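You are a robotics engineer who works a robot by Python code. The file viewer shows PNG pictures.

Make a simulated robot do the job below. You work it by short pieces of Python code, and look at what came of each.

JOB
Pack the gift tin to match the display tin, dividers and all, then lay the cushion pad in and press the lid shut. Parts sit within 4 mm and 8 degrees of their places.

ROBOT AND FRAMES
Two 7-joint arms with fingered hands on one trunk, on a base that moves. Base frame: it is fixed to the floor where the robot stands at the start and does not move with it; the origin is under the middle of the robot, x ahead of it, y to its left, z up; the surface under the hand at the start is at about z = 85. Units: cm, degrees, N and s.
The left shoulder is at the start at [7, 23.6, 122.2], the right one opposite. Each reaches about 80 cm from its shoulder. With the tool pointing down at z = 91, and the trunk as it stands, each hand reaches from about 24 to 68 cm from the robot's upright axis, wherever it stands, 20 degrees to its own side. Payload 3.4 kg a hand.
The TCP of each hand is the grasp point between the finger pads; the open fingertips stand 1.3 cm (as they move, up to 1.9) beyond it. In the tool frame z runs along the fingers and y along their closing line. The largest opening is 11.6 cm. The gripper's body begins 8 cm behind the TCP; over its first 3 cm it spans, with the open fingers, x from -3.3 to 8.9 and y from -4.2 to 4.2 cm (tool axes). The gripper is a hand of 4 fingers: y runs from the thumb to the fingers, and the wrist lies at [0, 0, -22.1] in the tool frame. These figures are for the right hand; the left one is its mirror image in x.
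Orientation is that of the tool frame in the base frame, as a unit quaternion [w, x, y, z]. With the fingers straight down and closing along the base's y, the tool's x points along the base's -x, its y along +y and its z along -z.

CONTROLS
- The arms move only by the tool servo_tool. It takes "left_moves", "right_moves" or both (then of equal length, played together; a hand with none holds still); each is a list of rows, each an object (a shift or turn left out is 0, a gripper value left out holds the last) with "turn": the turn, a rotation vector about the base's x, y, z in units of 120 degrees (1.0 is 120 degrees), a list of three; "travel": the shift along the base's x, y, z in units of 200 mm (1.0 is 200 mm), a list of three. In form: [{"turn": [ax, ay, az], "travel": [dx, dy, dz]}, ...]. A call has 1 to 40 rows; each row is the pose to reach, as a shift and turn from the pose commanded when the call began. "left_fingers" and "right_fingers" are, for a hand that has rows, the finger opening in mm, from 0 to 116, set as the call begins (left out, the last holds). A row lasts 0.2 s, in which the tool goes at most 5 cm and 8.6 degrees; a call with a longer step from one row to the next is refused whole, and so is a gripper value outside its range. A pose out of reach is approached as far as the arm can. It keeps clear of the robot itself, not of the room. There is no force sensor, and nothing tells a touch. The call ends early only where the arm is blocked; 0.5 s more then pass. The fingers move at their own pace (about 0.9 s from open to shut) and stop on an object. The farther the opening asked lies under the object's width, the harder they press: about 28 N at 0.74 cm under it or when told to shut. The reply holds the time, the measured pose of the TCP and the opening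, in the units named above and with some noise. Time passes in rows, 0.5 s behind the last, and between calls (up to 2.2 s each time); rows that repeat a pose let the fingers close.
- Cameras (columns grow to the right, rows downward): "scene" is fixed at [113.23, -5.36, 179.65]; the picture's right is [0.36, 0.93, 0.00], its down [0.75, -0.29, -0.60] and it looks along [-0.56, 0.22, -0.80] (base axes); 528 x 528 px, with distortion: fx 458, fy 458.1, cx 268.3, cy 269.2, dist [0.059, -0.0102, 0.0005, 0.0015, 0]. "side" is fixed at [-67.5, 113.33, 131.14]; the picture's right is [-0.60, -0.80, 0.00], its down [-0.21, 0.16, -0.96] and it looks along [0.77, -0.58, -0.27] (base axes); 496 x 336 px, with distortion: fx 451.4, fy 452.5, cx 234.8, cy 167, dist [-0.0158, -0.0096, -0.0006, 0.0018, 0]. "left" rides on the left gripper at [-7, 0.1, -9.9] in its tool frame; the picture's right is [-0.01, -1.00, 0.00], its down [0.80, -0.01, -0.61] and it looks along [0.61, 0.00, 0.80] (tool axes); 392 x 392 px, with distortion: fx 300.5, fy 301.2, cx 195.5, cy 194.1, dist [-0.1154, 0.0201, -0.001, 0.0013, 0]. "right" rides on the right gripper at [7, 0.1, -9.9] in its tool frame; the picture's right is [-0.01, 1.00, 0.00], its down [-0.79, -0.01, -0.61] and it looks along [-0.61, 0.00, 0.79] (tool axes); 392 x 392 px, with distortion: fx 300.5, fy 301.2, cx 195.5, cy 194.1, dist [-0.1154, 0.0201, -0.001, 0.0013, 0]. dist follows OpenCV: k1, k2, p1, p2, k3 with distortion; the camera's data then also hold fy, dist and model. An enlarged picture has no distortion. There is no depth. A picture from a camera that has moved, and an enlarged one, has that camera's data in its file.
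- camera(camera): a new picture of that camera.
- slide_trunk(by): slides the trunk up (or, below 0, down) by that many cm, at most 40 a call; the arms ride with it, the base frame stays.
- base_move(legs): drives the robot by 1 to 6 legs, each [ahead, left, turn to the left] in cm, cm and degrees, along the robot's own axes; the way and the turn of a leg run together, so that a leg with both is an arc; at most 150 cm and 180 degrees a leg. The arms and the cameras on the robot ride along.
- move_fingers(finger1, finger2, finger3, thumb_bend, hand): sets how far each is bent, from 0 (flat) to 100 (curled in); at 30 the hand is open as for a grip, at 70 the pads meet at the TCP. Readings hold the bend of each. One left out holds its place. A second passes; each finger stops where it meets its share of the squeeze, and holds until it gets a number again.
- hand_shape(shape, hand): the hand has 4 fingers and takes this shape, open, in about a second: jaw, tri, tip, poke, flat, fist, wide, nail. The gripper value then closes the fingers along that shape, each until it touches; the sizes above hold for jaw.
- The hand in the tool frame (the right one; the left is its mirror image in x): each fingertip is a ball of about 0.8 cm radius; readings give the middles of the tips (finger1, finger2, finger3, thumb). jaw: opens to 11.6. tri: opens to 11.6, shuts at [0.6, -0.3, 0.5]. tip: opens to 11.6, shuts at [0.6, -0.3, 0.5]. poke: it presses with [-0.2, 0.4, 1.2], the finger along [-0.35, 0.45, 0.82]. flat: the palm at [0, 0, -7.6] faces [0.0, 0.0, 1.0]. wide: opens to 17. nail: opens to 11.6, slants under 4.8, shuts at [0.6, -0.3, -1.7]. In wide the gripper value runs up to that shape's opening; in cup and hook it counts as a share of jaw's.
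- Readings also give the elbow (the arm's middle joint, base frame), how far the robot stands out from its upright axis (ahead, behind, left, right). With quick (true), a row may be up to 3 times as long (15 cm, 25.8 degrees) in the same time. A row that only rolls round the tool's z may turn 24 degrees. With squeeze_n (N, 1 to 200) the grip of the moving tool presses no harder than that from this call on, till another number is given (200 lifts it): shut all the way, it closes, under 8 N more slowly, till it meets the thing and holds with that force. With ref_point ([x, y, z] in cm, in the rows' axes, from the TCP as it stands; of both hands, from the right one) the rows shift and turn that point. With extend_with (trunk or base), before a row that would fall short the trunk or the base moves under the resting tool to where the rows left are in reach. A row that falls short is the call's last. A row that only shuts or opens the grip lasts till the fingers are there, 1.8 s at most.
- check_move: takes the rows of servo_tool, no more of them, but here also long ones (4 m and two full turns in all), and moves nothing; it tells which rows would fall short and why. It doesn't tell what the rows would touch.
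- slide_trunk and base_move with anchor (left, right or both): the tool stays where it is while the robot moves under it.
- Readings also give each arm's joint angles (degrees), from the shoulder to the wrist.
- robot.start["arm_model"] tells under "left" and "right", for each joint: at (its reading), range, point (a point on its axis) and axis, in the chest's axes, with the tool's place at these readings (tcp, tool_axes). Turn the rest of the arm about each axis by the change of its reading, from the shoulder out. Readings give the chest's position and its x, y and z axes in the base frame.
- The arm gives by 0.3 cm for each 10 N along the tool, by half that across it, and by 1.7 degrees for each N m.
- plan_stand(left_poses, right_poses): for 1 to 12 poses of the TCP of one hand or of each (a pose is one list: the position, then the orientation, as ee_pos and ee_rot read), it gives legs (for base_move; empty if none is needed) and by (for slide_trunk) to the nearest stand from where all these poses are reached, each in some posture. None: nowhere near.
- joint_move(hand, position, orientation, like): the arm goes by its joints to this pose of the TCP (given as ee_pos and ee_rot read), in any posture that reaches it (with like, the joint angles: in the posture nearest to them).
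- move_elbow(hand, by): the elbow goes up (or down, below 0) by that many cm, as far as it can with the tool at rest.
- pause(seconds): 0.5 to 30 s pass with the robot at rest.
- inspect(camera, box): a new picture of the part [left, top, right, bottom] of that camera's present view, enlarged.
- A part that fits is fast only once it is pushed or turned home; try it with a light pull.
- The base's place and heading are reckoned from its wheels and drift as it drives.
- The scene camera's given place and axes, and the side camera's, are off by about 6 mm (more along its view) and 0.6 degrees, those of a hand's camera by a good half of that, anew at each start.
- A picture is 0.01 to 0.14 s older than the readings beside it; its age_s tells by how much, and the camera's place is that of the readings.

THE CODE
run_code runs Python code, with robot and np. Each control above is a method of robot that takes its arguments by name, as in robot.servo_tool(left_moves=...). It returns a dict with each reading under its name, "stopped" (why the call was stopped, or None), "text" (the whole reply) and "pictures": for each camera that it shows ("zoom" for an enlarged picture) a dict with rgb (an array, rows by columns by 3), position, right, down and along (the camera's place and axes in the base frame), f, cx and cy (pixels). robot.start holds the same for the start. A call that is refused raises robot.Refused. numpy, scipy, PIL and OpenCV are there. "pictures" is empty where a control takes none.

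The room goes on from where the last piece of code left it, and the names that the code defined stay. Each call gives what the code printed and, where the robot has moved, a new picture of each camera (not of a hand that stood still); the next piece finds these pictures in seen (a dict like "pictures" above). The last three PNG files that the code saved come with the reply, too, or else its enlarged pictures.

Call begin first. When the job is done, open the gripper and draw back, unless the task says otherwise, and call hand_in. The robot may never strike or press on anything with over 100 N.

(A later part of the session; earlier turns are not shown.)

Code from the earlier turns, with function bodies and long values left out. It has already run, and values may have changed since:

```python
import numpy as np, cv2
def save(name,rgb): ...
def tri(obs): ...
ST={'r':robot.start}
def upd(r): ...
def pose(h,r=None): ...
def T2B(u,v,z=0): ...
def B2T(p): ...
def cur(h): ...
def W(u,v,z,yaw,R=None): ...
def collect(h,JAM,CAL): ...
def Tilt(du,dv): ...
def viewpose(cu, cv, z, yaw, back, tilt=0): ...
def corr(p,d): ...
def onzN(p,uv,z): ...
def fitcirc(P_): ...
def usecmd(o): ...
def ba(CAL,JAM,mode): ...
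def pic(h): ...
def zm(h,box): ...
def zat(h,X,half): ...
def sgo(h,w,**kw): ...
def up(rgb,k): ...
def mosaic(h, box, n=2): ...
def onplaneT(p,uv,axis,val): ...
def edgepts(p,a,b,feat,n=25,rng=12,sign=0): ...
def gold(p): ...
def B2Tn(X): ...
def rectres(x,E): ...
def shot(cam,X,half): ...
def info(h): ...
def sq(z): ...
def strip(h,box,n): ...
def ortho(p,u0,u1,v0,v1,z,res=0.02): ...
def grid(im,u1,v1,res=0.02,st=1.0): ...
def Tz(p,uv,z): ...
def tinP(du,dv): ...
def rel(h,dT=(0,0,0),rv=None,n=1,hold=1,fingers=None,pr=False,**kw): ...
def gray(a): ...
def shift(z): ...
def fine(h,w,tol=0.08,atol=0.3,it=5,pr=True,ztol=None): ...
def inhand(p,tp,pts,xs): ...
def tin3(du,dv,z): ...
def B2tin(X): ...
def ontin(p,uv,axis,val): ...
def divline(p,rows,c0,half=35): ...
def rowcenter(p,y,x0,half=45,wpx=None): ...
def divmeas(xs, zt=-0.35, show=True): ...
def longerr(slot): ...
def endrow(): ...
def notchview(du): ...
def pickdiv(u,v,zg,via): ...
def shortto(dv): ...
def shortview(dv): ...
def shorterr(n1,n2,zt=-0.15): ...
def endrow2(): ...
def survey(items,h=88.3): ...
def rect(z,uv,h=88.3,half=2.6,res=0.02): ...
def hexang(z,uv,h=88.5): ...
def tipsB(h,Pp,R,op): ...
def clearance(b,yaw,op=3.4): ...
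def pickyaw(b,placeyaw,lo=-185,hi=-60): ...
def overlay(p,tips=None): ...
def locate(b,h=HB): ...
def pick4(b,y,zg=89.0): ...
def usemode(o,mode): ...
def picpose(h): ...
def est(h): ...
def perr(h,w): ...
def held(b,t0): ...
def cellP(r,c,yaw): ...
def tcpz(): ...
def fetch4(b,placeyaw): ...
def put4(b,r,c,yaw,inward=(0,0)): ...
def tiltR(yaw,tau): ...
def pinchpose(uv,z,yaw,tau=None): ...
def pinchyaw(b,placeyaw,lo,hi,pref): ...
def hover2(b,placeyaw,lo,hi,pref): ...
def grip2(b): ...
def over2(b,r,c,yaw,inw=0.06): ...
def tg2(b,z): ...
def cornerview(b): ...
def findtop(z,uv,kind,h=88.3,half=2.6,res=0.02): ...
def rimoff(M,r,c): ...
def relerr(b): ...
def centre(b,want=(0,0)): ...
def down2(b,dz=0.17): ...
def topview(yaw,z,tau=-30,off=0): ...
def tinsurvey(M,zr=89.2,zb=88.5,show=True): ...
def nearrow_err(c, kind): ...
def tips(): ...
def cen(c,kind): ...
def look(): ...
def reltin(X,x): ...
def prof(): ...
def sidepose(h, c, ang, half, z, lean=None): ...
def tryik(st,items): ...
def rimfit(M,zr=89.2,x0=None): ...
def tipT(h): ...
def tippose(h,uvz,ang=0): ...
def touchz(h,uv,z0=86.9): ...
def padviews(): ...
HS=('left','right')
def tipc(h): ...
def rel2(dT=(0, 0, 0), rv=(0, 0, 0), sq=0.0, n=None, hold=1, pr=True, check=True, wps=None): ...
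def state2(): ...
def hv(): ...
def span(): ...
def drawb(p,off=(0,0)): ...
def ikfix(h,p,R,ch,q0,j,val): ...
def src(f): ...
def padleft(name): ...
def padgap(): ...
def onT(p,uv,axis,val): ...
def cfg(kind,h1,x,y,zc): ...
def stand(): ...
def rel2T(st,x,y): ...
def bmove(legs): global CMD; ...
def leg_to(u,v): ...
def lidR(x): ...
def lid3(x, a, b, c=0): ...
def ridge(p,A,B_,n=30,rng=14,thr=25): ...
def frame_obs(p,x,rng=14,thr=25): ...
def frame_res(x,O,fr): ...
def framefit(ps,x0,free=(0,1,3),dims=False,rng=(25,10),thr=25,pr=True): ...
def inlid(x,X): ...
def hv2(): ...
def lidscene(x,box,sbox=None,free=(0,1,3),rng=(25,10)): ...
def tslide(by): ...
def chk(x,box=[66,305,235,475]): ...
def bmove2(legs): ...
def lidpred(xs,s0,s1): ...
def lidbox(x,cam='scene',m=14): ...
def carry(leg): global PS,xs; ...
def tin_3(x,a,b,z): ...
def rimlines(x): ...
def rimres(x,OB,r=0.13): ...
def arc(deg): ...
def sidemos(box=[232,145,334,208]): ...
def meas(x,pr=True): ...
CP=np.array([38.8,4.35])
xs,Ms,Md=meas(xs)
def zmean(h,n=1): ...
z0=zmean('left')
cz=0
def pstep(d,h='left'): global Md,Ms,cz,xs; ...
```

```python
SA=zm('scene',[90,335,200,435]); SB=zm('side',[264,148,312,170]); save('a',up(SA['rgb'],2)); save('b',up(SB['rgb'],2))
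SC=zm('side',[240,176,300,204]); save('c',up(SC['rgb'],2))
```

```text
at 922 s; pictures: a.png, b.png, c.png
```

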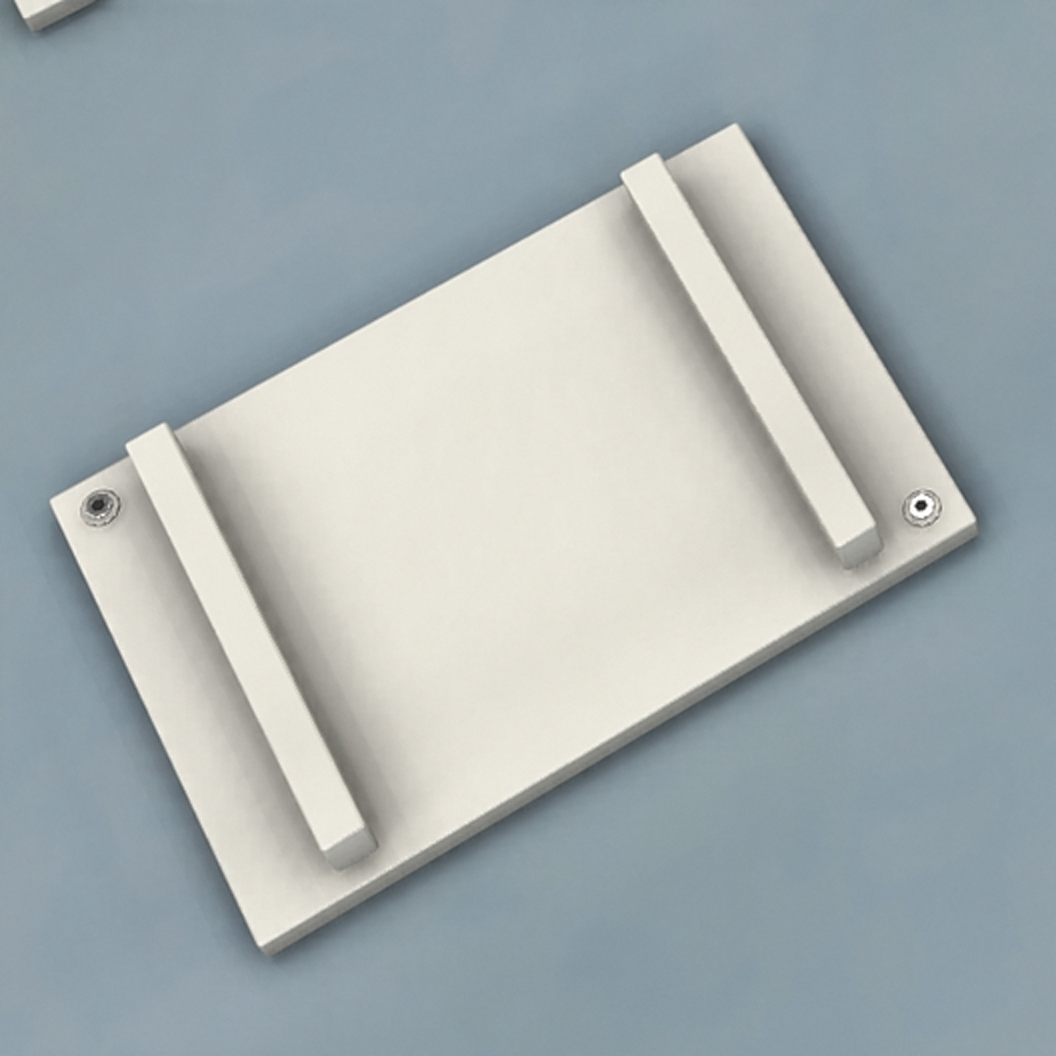

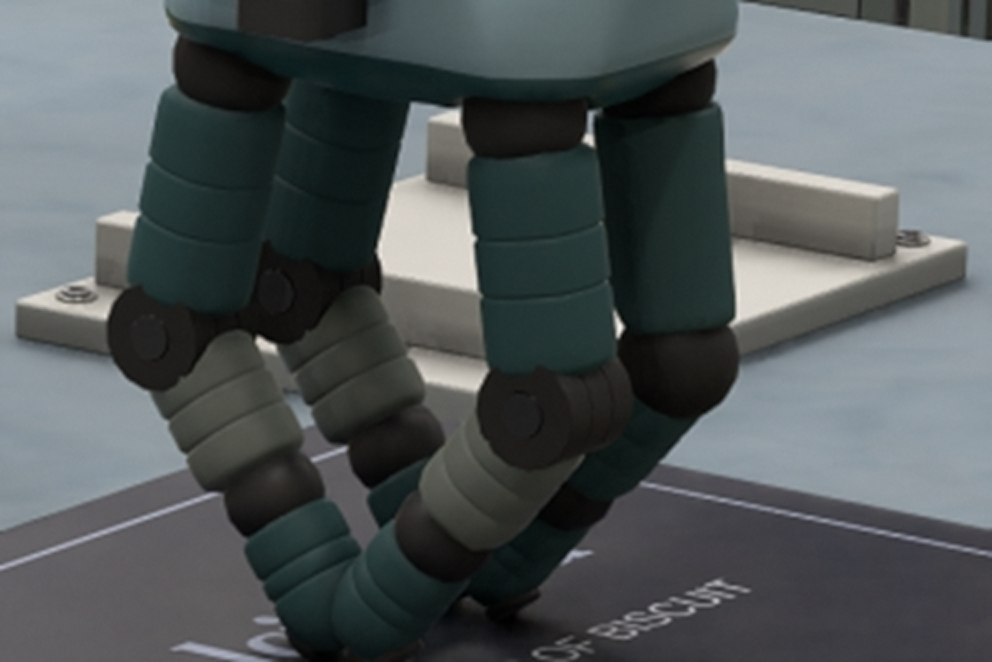

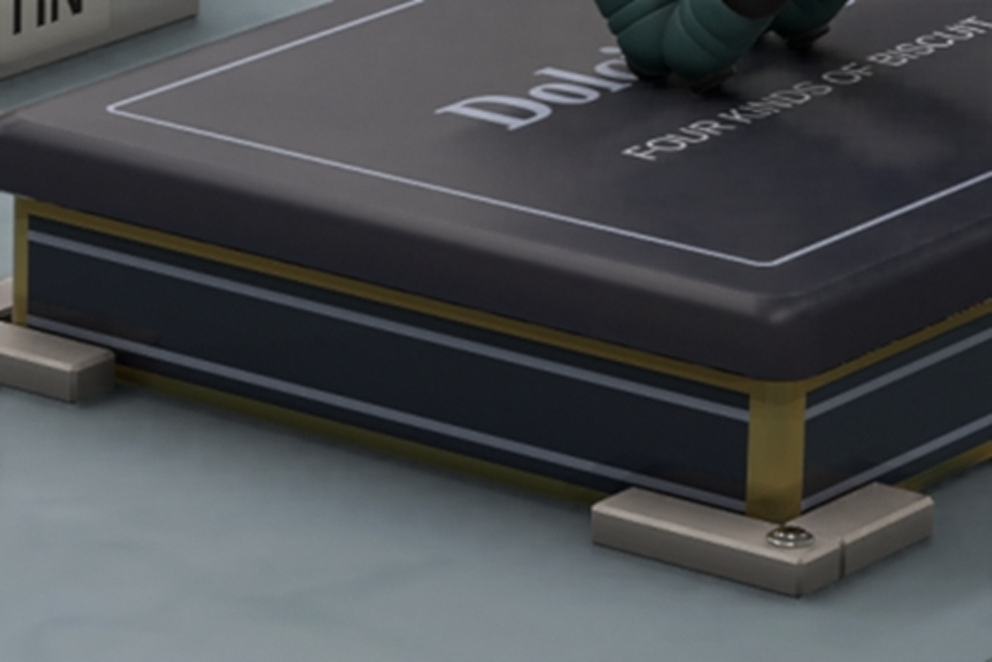

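```python
for n,a,b in [('right rail near-outer top',(125,444),(898,189)),('right rail near-inner top',(166,423),(880,196)),('right rail far-inner top',(365,826),(428,121)),('left rail far-outer top',(876,523),(96,218)),('plate far-left top',(976,518),(16,301)),('plate near-right top',(50,499),(967,243))]:
    X,e=tri([(SA,a[0]/2,a[1]/2),(SB,b[0]/2,b[1]/2)]); print(n,B2T(X).round(2),e)
X,e=tri([(SA,976/2,536/2),(SB,16/2,335/2)]); print('plate bottom',B2T(X).round(2),e)
```

```text
right rail near-outer top [ 55.41 -37.06  86.96] [0.13, 0.13]
right rail near-inner top [ 55.36 -36.16  86.95] [0.06, 0.06]
right rail far-inner top [ 66.34 -35.97  86.91] [0.11, 0.11]
left rail far-outer top [ 66.16 -23.94  86.98] [0.09, 0.09]
plate far-left top [ 66.61 -21.92  85.56] [0.1, 0.1]
plate near-right top [ 54.91 -39.05  85.54] [0.13, 0.13]
plate bottom [ 66.66 -22.04  84.82] [0.12, 0.12]
at 922 s; pictures: none, as the robot has not moved
```

```python
g,r=pstep(0.25)
if not r.get('stopped'): g,r=pstep(0.2)
upd(robot.pause(seconds=1.0))
rel('left',(0,0,1.8),n=4,hold=1); rel('left',(0,0,5),n=3,hold=1,pr=True)
xs,Ms,Md=meas(xs); save('a',Md['rgb'])
```

```text
cmd 90.10 meas 91.33 give 1.23 (~41 N) lid z 89.84 tilt -0.13 0.08 [0.42 0.43 0.49 0.34] None
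cmd 89.90 meas 91.33 give 1.43 (~47 N) lid z 89.84 tilt -0.13 0.08 [0.42 0.43 0.49 0.34] None
left T [38.87  4.28 96.47] meas-cmd [ 0.07 -0.14 -0.3 ] [-0.26  0.28  0.14] open 0.0
lid [37.94  5.42 89.86 90.63 -0.1   0.03] [21.07 15.44] res 0.021 [('a+', 30), ('a-', 30), ('b+', 20), ('b-', 30), ('a+', 30), ('a-', 29), ('b+', 30), ('b-', 30)]
  error to target du 0.01 dv 0.06 yaw -0.05 | top z 89.86 | tilt pitch -0.10 roll 0.03
at 927 s; pictures: scene, left, side, a.png
```

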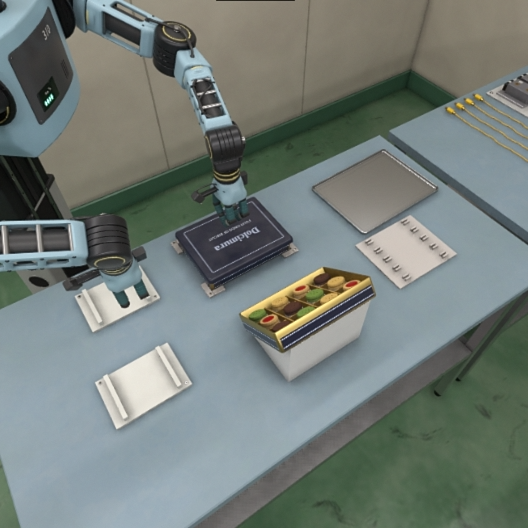

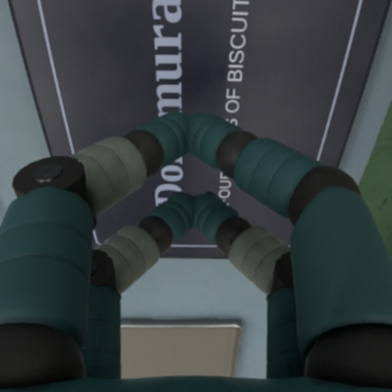

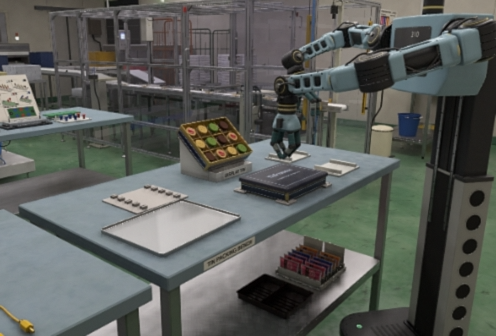

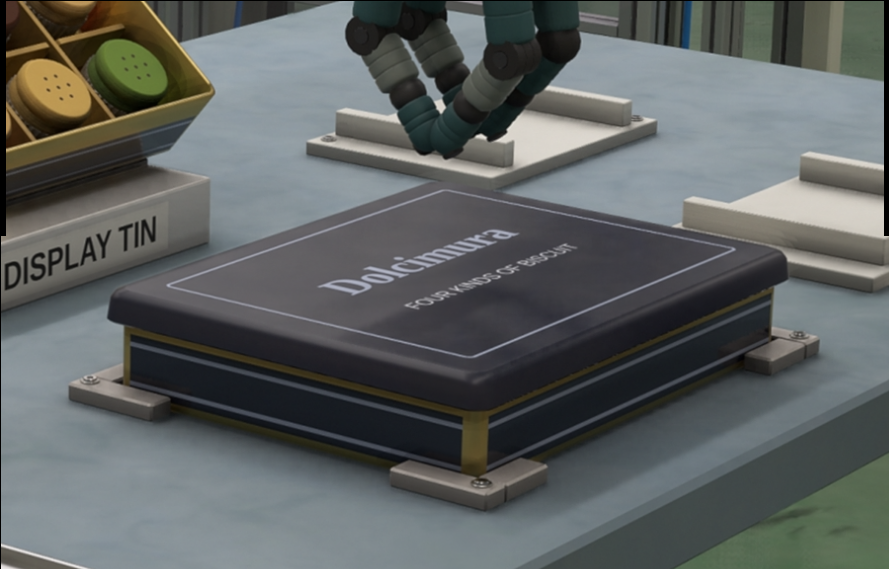

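```python
CMD={'left':None,'right':None}
GC=np.array([38.8,4.33]); GA=88.9
sgo('left',[W(36,4.4,99,-91),sidepose('left',GC,GA,12,95)],fingers=50,hold=3)
wR=sidepose('right',GC,GA,12,99); sgo('right',[wR,sidepose('right',GC,GA,12,95)],hold=1)
for h in HS: sgo(h,[sidepose(h,GC,GA,11.5,90.2)],hold=1,step=1.5)
for h in HS: sgo(h,[sidepose(h,GC,GA,11.3,88.9)],hold=2,step=0.5)
for h in HS: fine(h,sidepose(h,GC,GA,11.3,88.9),tol=0.12,ztol=0.1,it=3)
state2(); info('left'); info('right')
save('a',hv2()); Md=sidemos(); save('b',Md['rgb'])
```

```text
left T [29.68  4.65 96.97] err [0.05 0.16 0.08] [ 0.4  -0.34  0.12] open 4.96 J [69, 32, -95, 111, 54, -63, 34]
right T [48.28  4.2  97.13] err [0.27 0.11 0.24] [-0.23 -0.06  0.34] open 4.94 J [59, 21, -55, 54, -105, 95, 76]
left T [29.92  4.56 92.08] err [-0.19  0.02 -0.01] [ 0.21 -0.18  0.16] open 4.96 J [64, 29, -98, 104, 49, -57, 34]
right T [47.37  4.39 92.22] err [-0.17  0.19  0.13] [-0.25  0.1   0.34] open 4.94 J [56, 17, -57, 46, -106, 89, 71]
left T [30.33  4.47 90.9 ] err [ 0.03 -0.01  0.11] [ 0.21 -0.18  0.16] open 4.96 J [63, 28, -99, 102, 48, -56, 34]
right T [47.33  4.23 91.09] err [0.01 0.07 0.3 ] [-0.25  0.1   0.34] open 4.94 J [56, 16, -57, 44, -107, 87, 70]
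fine 0 [-0.09  0.01 -0.09] [ 0.15 -0.26  0.07]
fine 2 [0.02 0.03 0.04] [ 0.21 -0.32 -0.17]
L [27.54  4.52 89.01] R [50.13  4.14 88.96] span 22.59 cmd 22.55 open 4.96 4.94 outer y [[-3.18, -3.34], [-3.15, -3.29]]
jaw 4.96 [53.0, 53.0, 53.0, 53.0] [[-1.88, 3.28, 0.58], [1.93, 3.31, 0.5], [1.87, -3.18, 0.54], [-1.88, -3.34, 0.51]]
jaw 4.94 [53.0, 53.0, 53.0, 53.0] [[1.93, 3.28, 0.35], [-1.93, 3.33, 0.42], [-1.86, -3.15, 0.49], [1.85, -3.29, 0.48]]
at 939 s; pictures: scene, right, left, side, a.png, b.png
```

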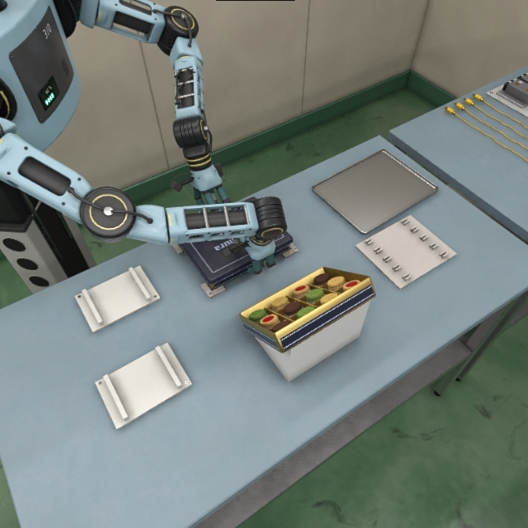

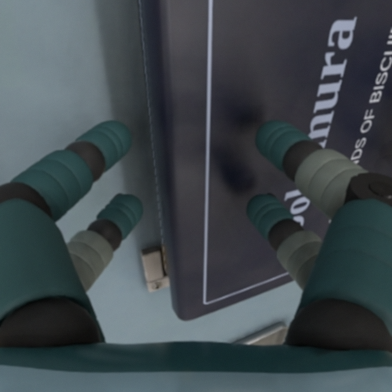

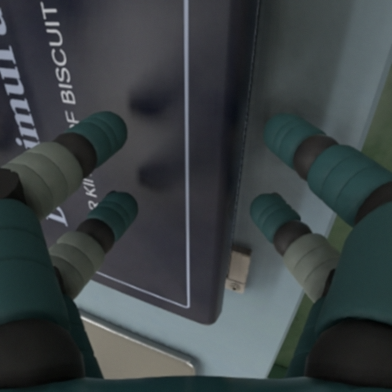

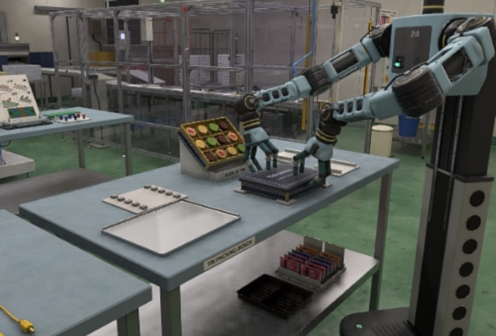

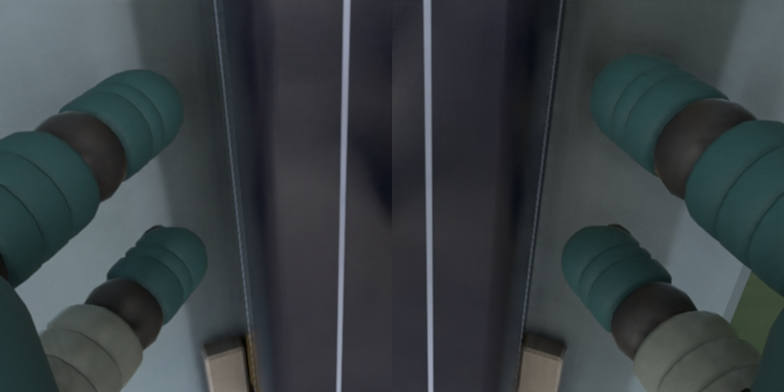

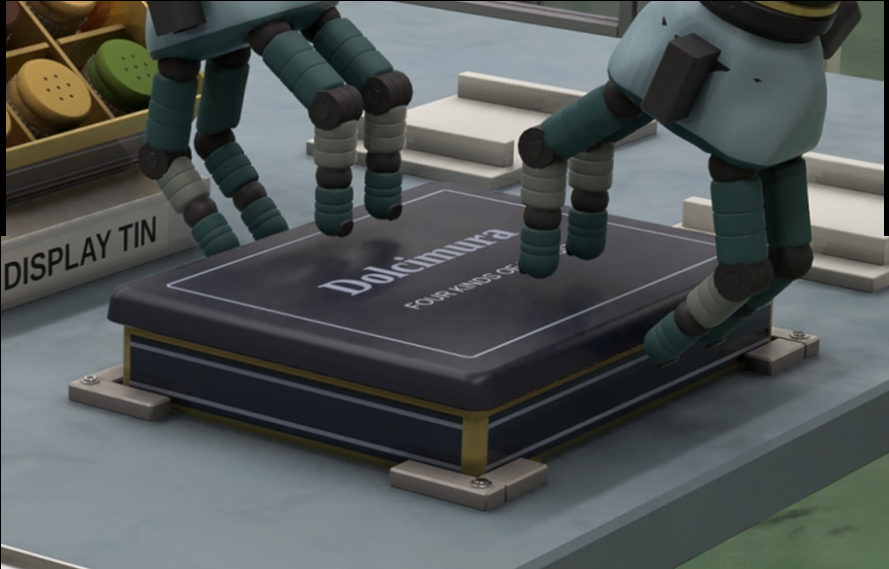

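```python
rel2(dT=(-0.05,0,-0.05),sq=1.0,n=5,hold=1); rel2(sq=0.38,n=3,hold=2)
Z0=zm('side',[240,176,300,204]); xs,Ms,Md=meas(xs)
rel2(dT=(0,0,0.35),n=4,hold=2)
Z1=zm('side',[240,176,300,204]); xs,Ms,Md=meas(xs)
def shift(a,b,box):
    A=a['rgb'].astype(np.float32).mean(2); B_=b['rgb'].astype(np.float32).mean(2); x0,y0,x1,y1=box
    t=A[y0:y1,x0:x1]; r=cv2.matchTemplate(B_[y0-12:y1+12,x0:x1],t,cv2.TM_CCOEFF_NORMED)[:,0]; i=int(np.argmax(r)); 
    d=0 if i in(0,len(r)-1) else 0.5*(r[i-1]-r[i+1])/(r[i-1]-2*r[i]+r[i+1]); return round(-(i+d-12)/(a['f']/155),3)
print('tin stripes rise',shift(Z0,Z1,(130,150,230,185)),shift(Z0,Z1,(280,190,370,235)),'lid frame rise',shift(Z0,Z1,(280,100,400,140)))
save('a',np.vstack([up(Z0['rgb'],2),up(Z1['rgb'],2)]))
```

```text
L [28.35  4.51 88.86] R [49.15  4.27 88.89] span 20.79 cmd 20.55 open 5.02 4.94 outer y [[-3.35, -3.34], [-3.15, -3.29]]
L [28.64  4.66 88.92] R [48.8   4.23 88.77] span 20.16 cmd 19.79 open 4.4 5.22 outer y [[-3.25, -3.23], [-3.48, -3.37]]
lid [38.08  5.41 89.85 90.92 -0.15 -0.08] [21.07 15.44] res 0.022 [('a+', 5), ('a-', 25), ('b-', 20), ('a+', 30), ('a-', 17), ('b+', 25), ('b-', 21)]
  error to target du 0.15 dv 0.05 yaw 0.24 | top z 89.85 | tilt pitch -0.15 roll -0.08
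L [28.79  4.42 89.04] R [48.83  4.18 89.06] span 20.04 cmd 19.79 open 4.94 4.84 outer y [[-3.48, -3.3], [-3.41, -3.47]]
lid [37.97  5.3  89.86 90.68 -0.16 -0.08] [21.07 15.44] res 0.02 [('a+', 5), ('a-', 24), ('b+', 1), ('b-', 20), ('a+', 30), ('a-', 17), ('b+', 24), ('b-', 22)]
  error to target du 0.04 dv -0.06 yaw -0.00 | top z 89.86 | tilt pitch -0.16 roll -0.08
tin stripes rise 0.048 0.038 lid frame rise 0.03
at 944 s; pictures: scene, right, left, side, a.png
```

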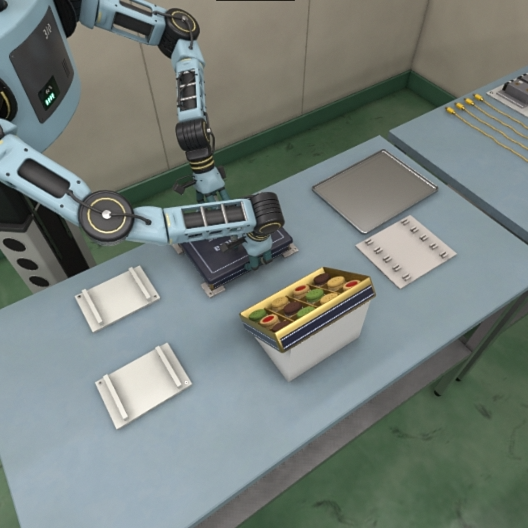

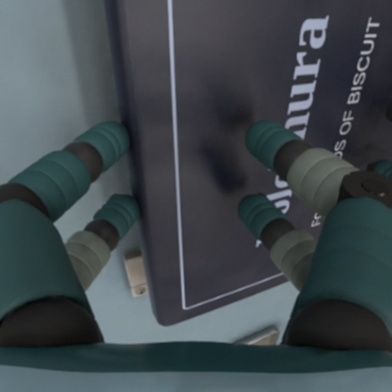

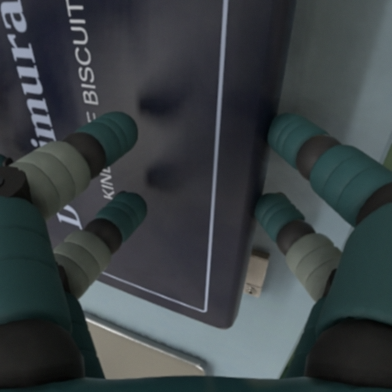

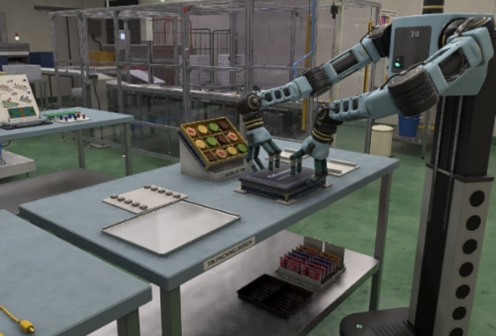

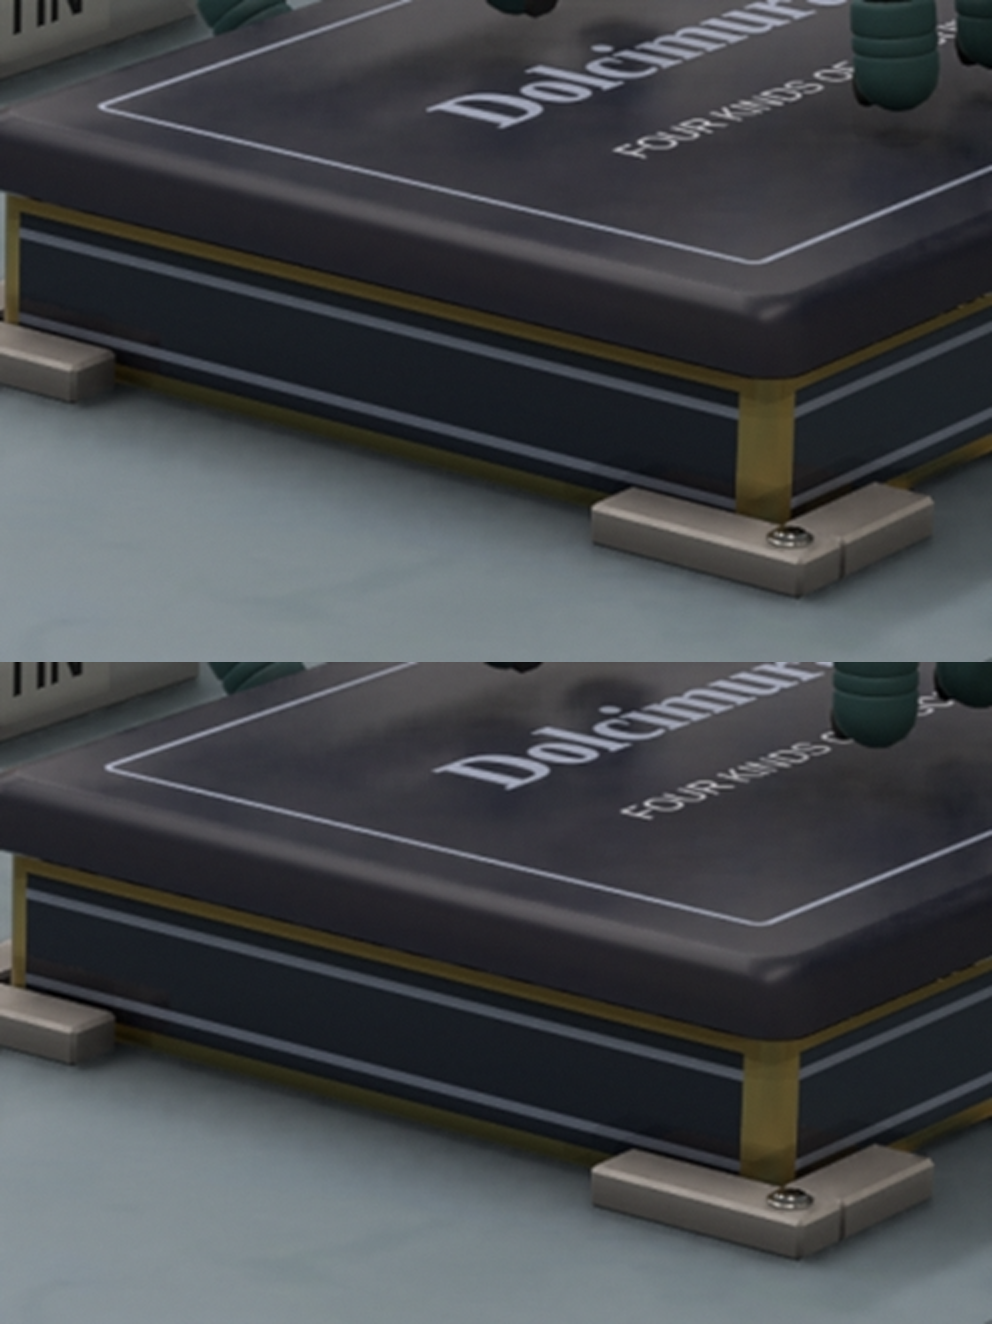

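```python
rel2(dT=(0,0,0.25),n=4,hold=2)
Z2=zm('side',[240,176,300,204]); xs,Ms,Md=meas(xs)
print('tin stripes rise',shift(Z1,Z2,(130,150,230,185)),shift(Z1,Z2,(280,190,370,235)),'lid frame rise',shift(Z1,Z2,(280,100,400,140)))
save('a',np.vstack([up(Z1['rgb'],2),up(Z2['rgb'],2)]))
```

```text
L [28.77  4.6  89.27] R [48.84  4.11 89.44] span 20.07 cmd 19.79 open 4.83 4.84 outer y [[-3.44, -3.3], [-3.41, -3.47]]
lid [37.98  5.3  89.86 90.63 -0.14 -0.06] [21.07 15.44] res 0.023 [('a+', 6), ('a-', 25), ('b-', 20), ('a+', 30), ('a-', 18), ('b+', 23), ('b-', 23)]
  error to target du 0.05 dv -0.06 yaw -0.05 | top z 89.86 | tilt pitch -0.14 roll -0.06
tin stripes rise -0.002 -0.003 lid frame rise -0.001
at 945 s; pictures: scene, right, side, a.png
```

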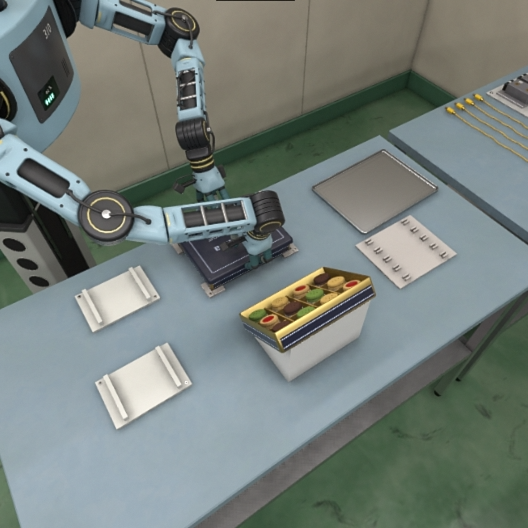

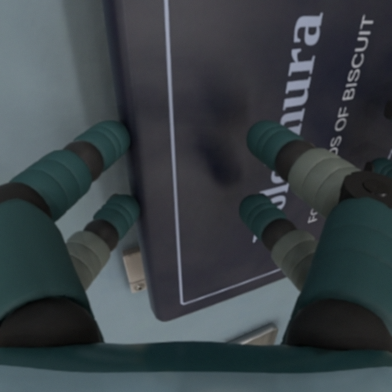

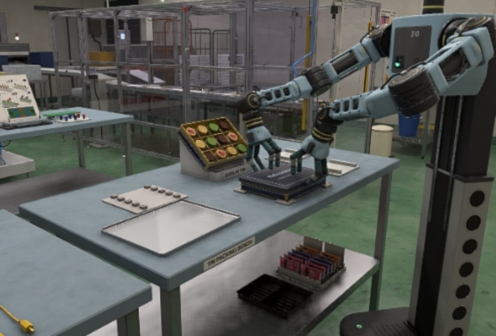

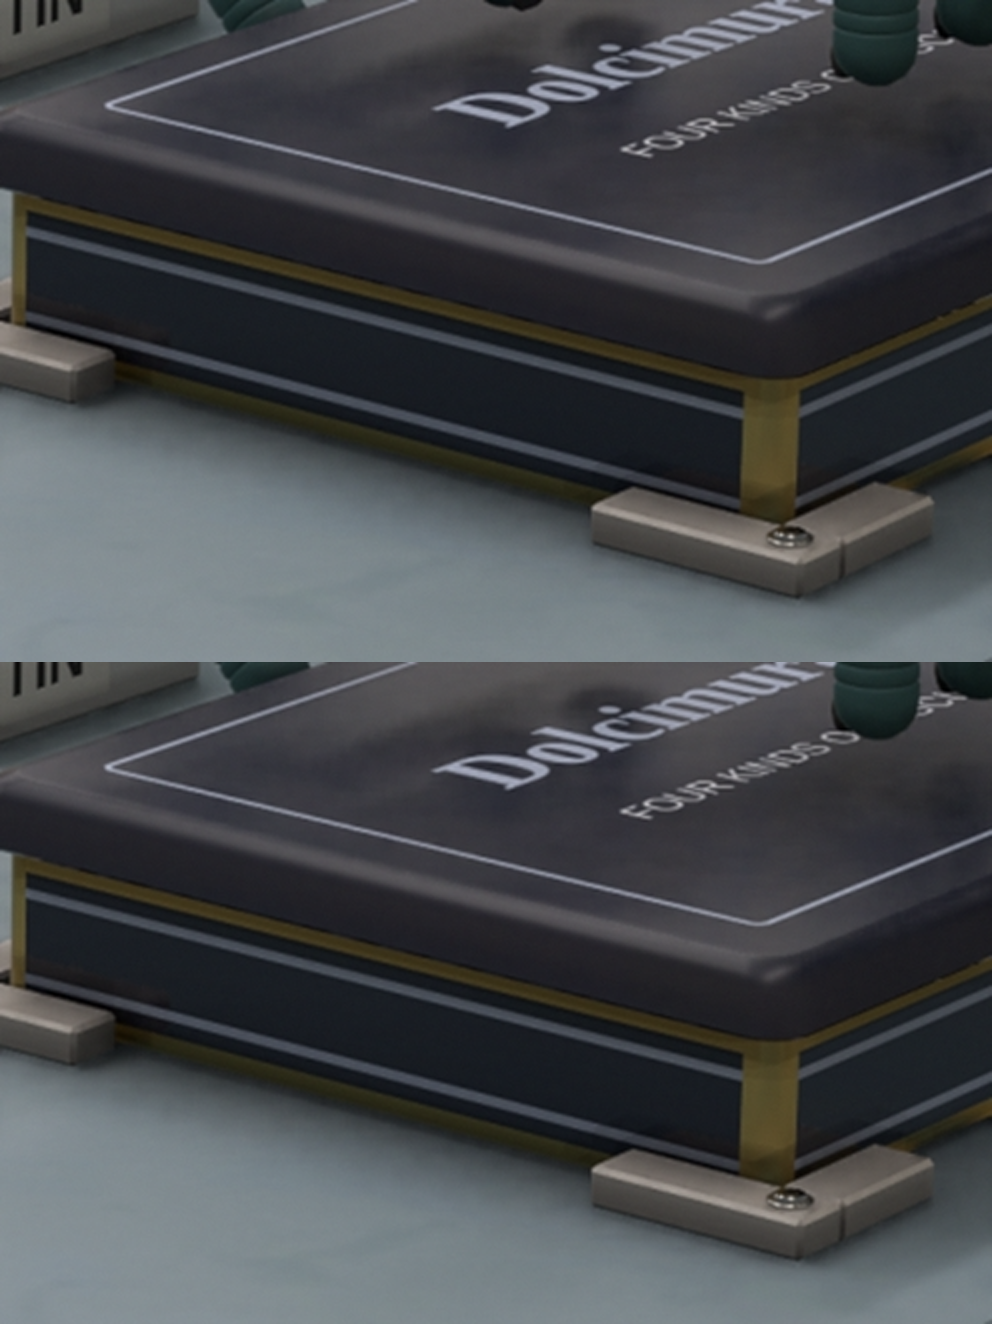

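```python
rel2(dT=(0,0,-0.1),sq=-0.6,n=3,hold=1)
rel2(dT=(0,0,0.3),sq=-1.2,n=3,hold=1)
rel2(dT=(0,0,6),sq=-1.0,n=5,hold=1)
CMD={'left':None,'right':None}
sgo('right',[(cur('right')[0]+T2B(0,-28,8),None)],hold=1)
sgo('left',[W(33,4.5,98,-91),W(CP[0],CP[1],96,-91)],hold=8,fingers=0)
sgo('left',[W(CP[0],CP[1],91.9,-91)],hold=3,step=1.0); fine('left',W(CP[0],CP[1],91.9,-91),tol=0.2,ztol=0.15,it=2); info('left')
z0=zmean('left'); cz=0
g,r=pstep(max(0.2,z0-91.3))
for i in range(4):
    g,r=pstep(0.3)
    if g>1.0 or r.get('stopped'): break
rel('left',(0,0,1.8),n=4,hold=1); rel('left',(0,0,6),n=3,hold=1,pr=True)
xs,Ms,Md=meas(xs); save('a',Md['rgb'])
```

```text
L [28.34  4.59 89.35] R [49.26  4.3  89.39] span 20.92 cmd 20.99 open 4.91 4.9 outer y [[-3.21, -3.33], [-3.14, -3.3]]
L [27.13  4.64 89.64] R [50.48  4.19 89.56] span 23.35 cmd 23.39 open 4.95 4.9 outer y [[-3.21, -3.33], [-3.27, -3.3]]
L [26.13  4.54 95.81] R [51.36  4.12 95.45] span 25.24 cmd 25.39 open 4.96 4.9 outer y [[-3.21, -3.33], [-3.27, -3.3]]
right T [ 48.64 -23.96 105.28] err [ 0.11 -0.13 -0.06] [0. 0. 0.] open 4.94 J [25, 89, -36, 117, -74, 85, 77]
left T [38.67  4.63 96.11] err [-0.18  0.24  0.11] [-0.32 -0.03 -0.18] open 0.01 J [73, -4, -92, 59, 76, -80, 13]
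left T [38.5   4.62 91.82] err [-0.35  0.2  -0.08] [-0.41  0.04 -0.27] open 0.01 J [68, -6, -94, 52, 74, -76, 10]
fine 1 [-0.13 -0.12 -0.  ] [ 0.12 -0.07 -0.22]
jaw 0.01 [71.0, 70.0, 73.0, 74.0] [[-1.93, 0.77, 0.33], [1.93, 0.8, 0.29], [1.83, -0.15, 0.27], [-1.82, -0.1, 0.15]]
cmd 91.30 meas 91.41 give 0.11 (~3 N) lid z 89.85 tilt -0.13 0.07 [0.33 0.29 0.27 0.15] None
cmd 91.00 meas 91.19 give 0.19 (~6 N) lid z 89.85 tilt -0.14 0.07 [0.33 0.29 0.27 0.15] None
cmd 90.70 meas 91.15 give 0.45 (~15 N) lid z 89.85 tilt -0.13 0.07 [0.33 0.29 0.27 0.15] None
cmd 90.40 meas 91.14 give 0.74 (~24 N) lid z 89.85 tilt -0.13 0.07 [0.33 0.29 0.27 0.15] None
cmd 90.10 meas 91.24 give 1.14 (~38 N) lid z 89.85 tilt -0.13 0.07 [0.2  0.29 0.27 0.15] None
left T [38.98  4.07 98.1 ] meas-cmd [-0.07 -0.08 -0.04] [-0.15 -0.09 -0.46] open 0.04
lid [38.03  5.33 89.86 90.25 -0.1   0.03] [21.07 15.44] res 0.02 [('a+', 30), ('a-', 30), ('b+', 20), ('b-', 30), ('a+', 30), ('a-', 29), ('b+', 30), ('b-', 30)]
  error to target du 0.10 dv -0.03 yaw -0.43 | top z 89.86 | tilt pitch -0.10 roll 0.03
at 966 s; pictures: scene, right, left, side, a.png
```

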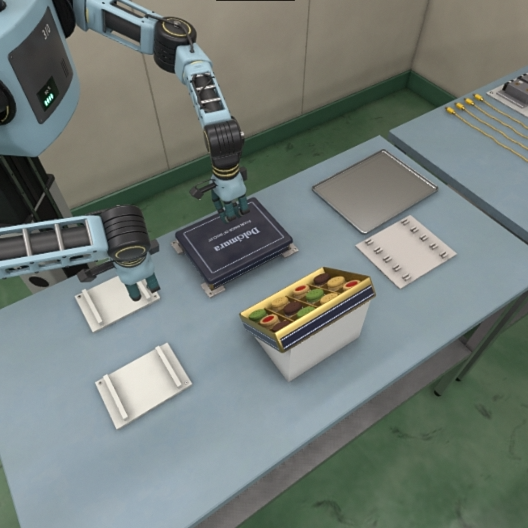

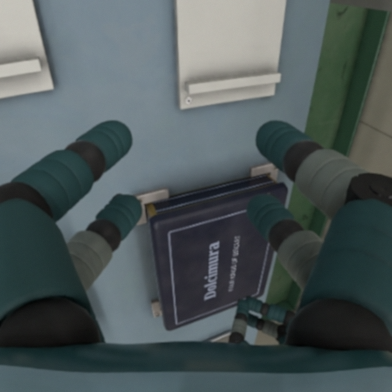

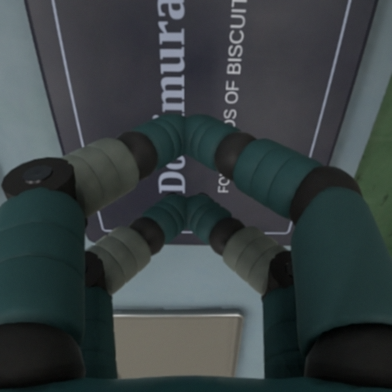

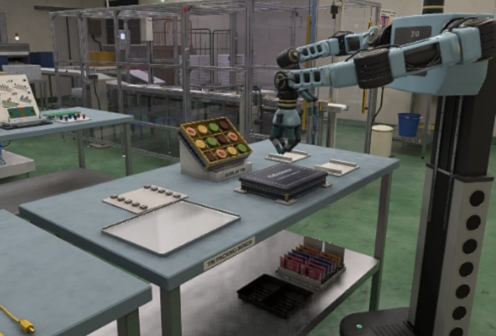

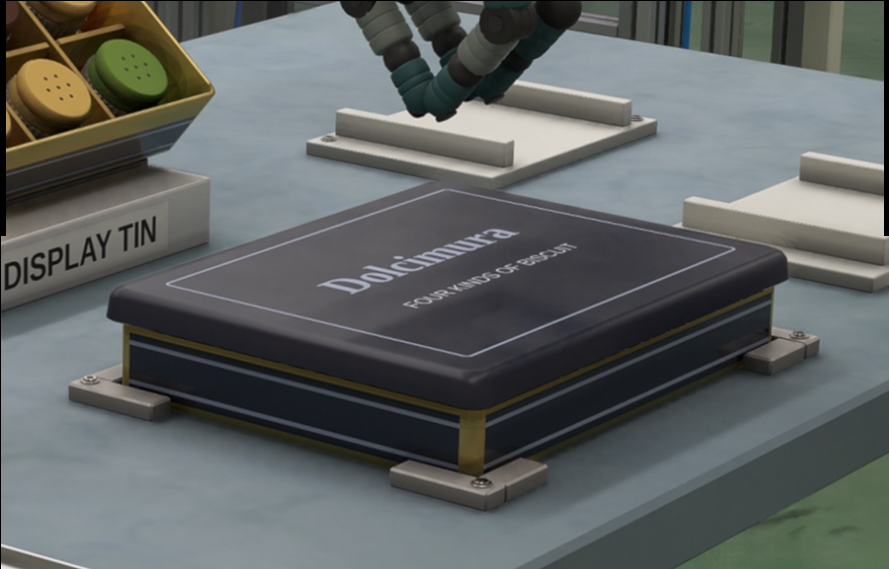

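```python
rel('left',(-3,2,5),n=4,hold=4,fingers=116)
rel('right',(-3,0,1),n=2,hold=5,fingers=116)
upd(robot.slide_trunk(by=7)); CMD={'left':None,'right':None}
bmove([leg_to(-22,-28)])
upd(robot.pause(seconds=2))
print(B2T(pose('left')[0]),B2T(pose('right')[0]),ST['r']['left_opening'],ST['r']['right_opening'])
xs,Ms,Md=meas(xs); save('a',mosaic('scene',[60,130,480,480],2)['rgb']); save('b',Md['rgb'])
```

```text
stand [-21.16 -28.93  49.9 ] None
[ 12.67   5.35 109.99] [ 22.1  -24.81 113.22] 11.59 11.47
lid [38.03  5.33 89.86 90.24 -0.09  0.03] [21.07 15.44] res 0.018 [('a+', 30), ('a-', 30), ('b+', 30), ('b-', 30), ('a+', 30), ('a-', 29), ('b+', 30), ('b-', 30)]
  error to target du 0.10 dv -0.03 yaw -0.44 | top z 89.86 | tilt pitch -0.09 roll 0.03
at 975 s; pictures: scene, right, left, side, a.png, b.png
```

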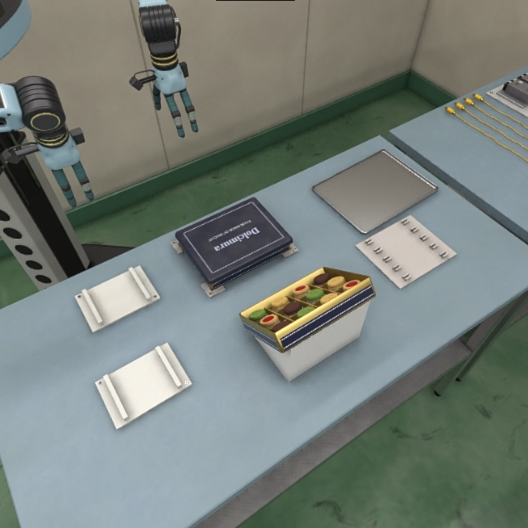

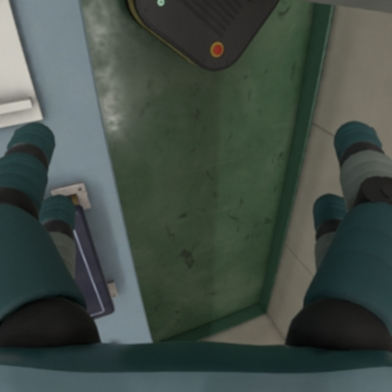

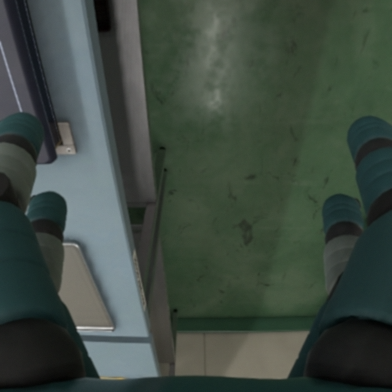

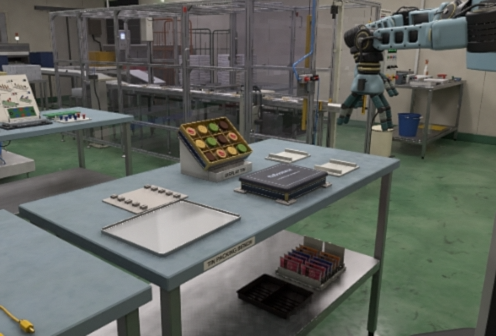

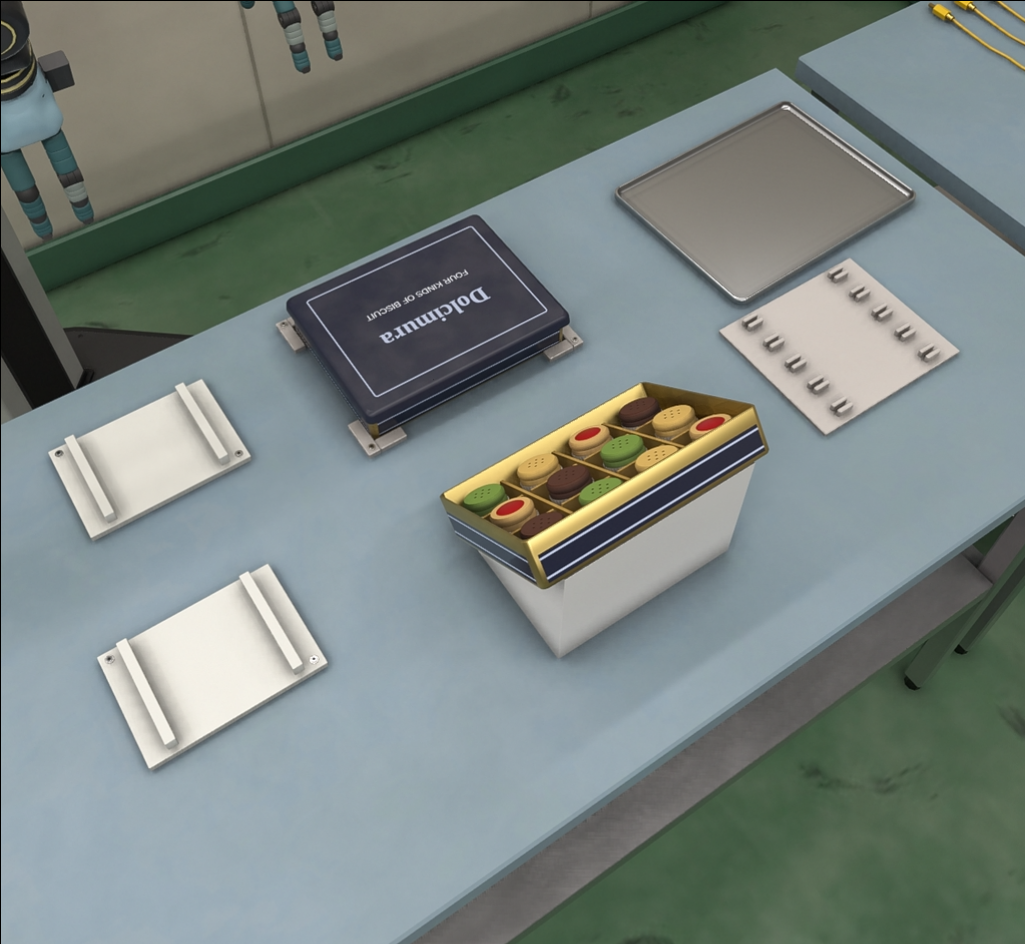

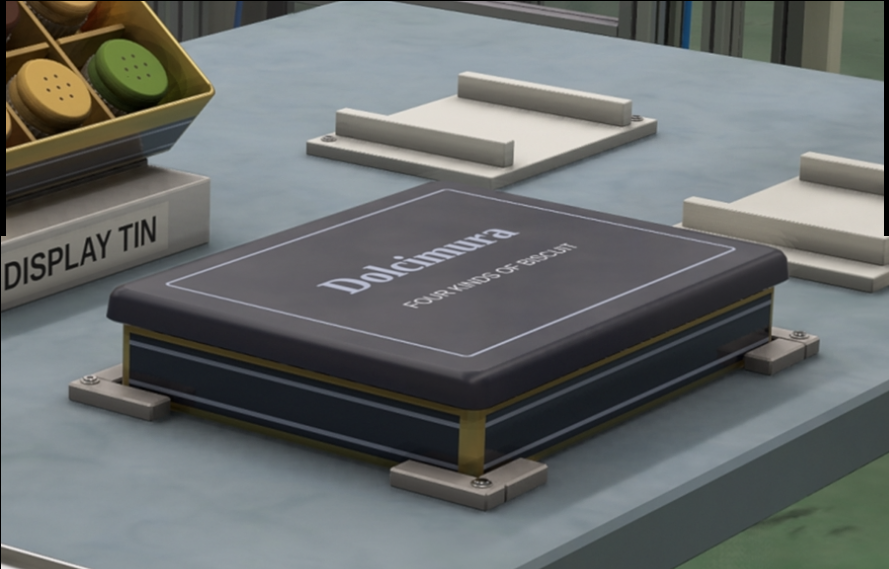

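Request:
hand_in()

```text
Handed in.
```

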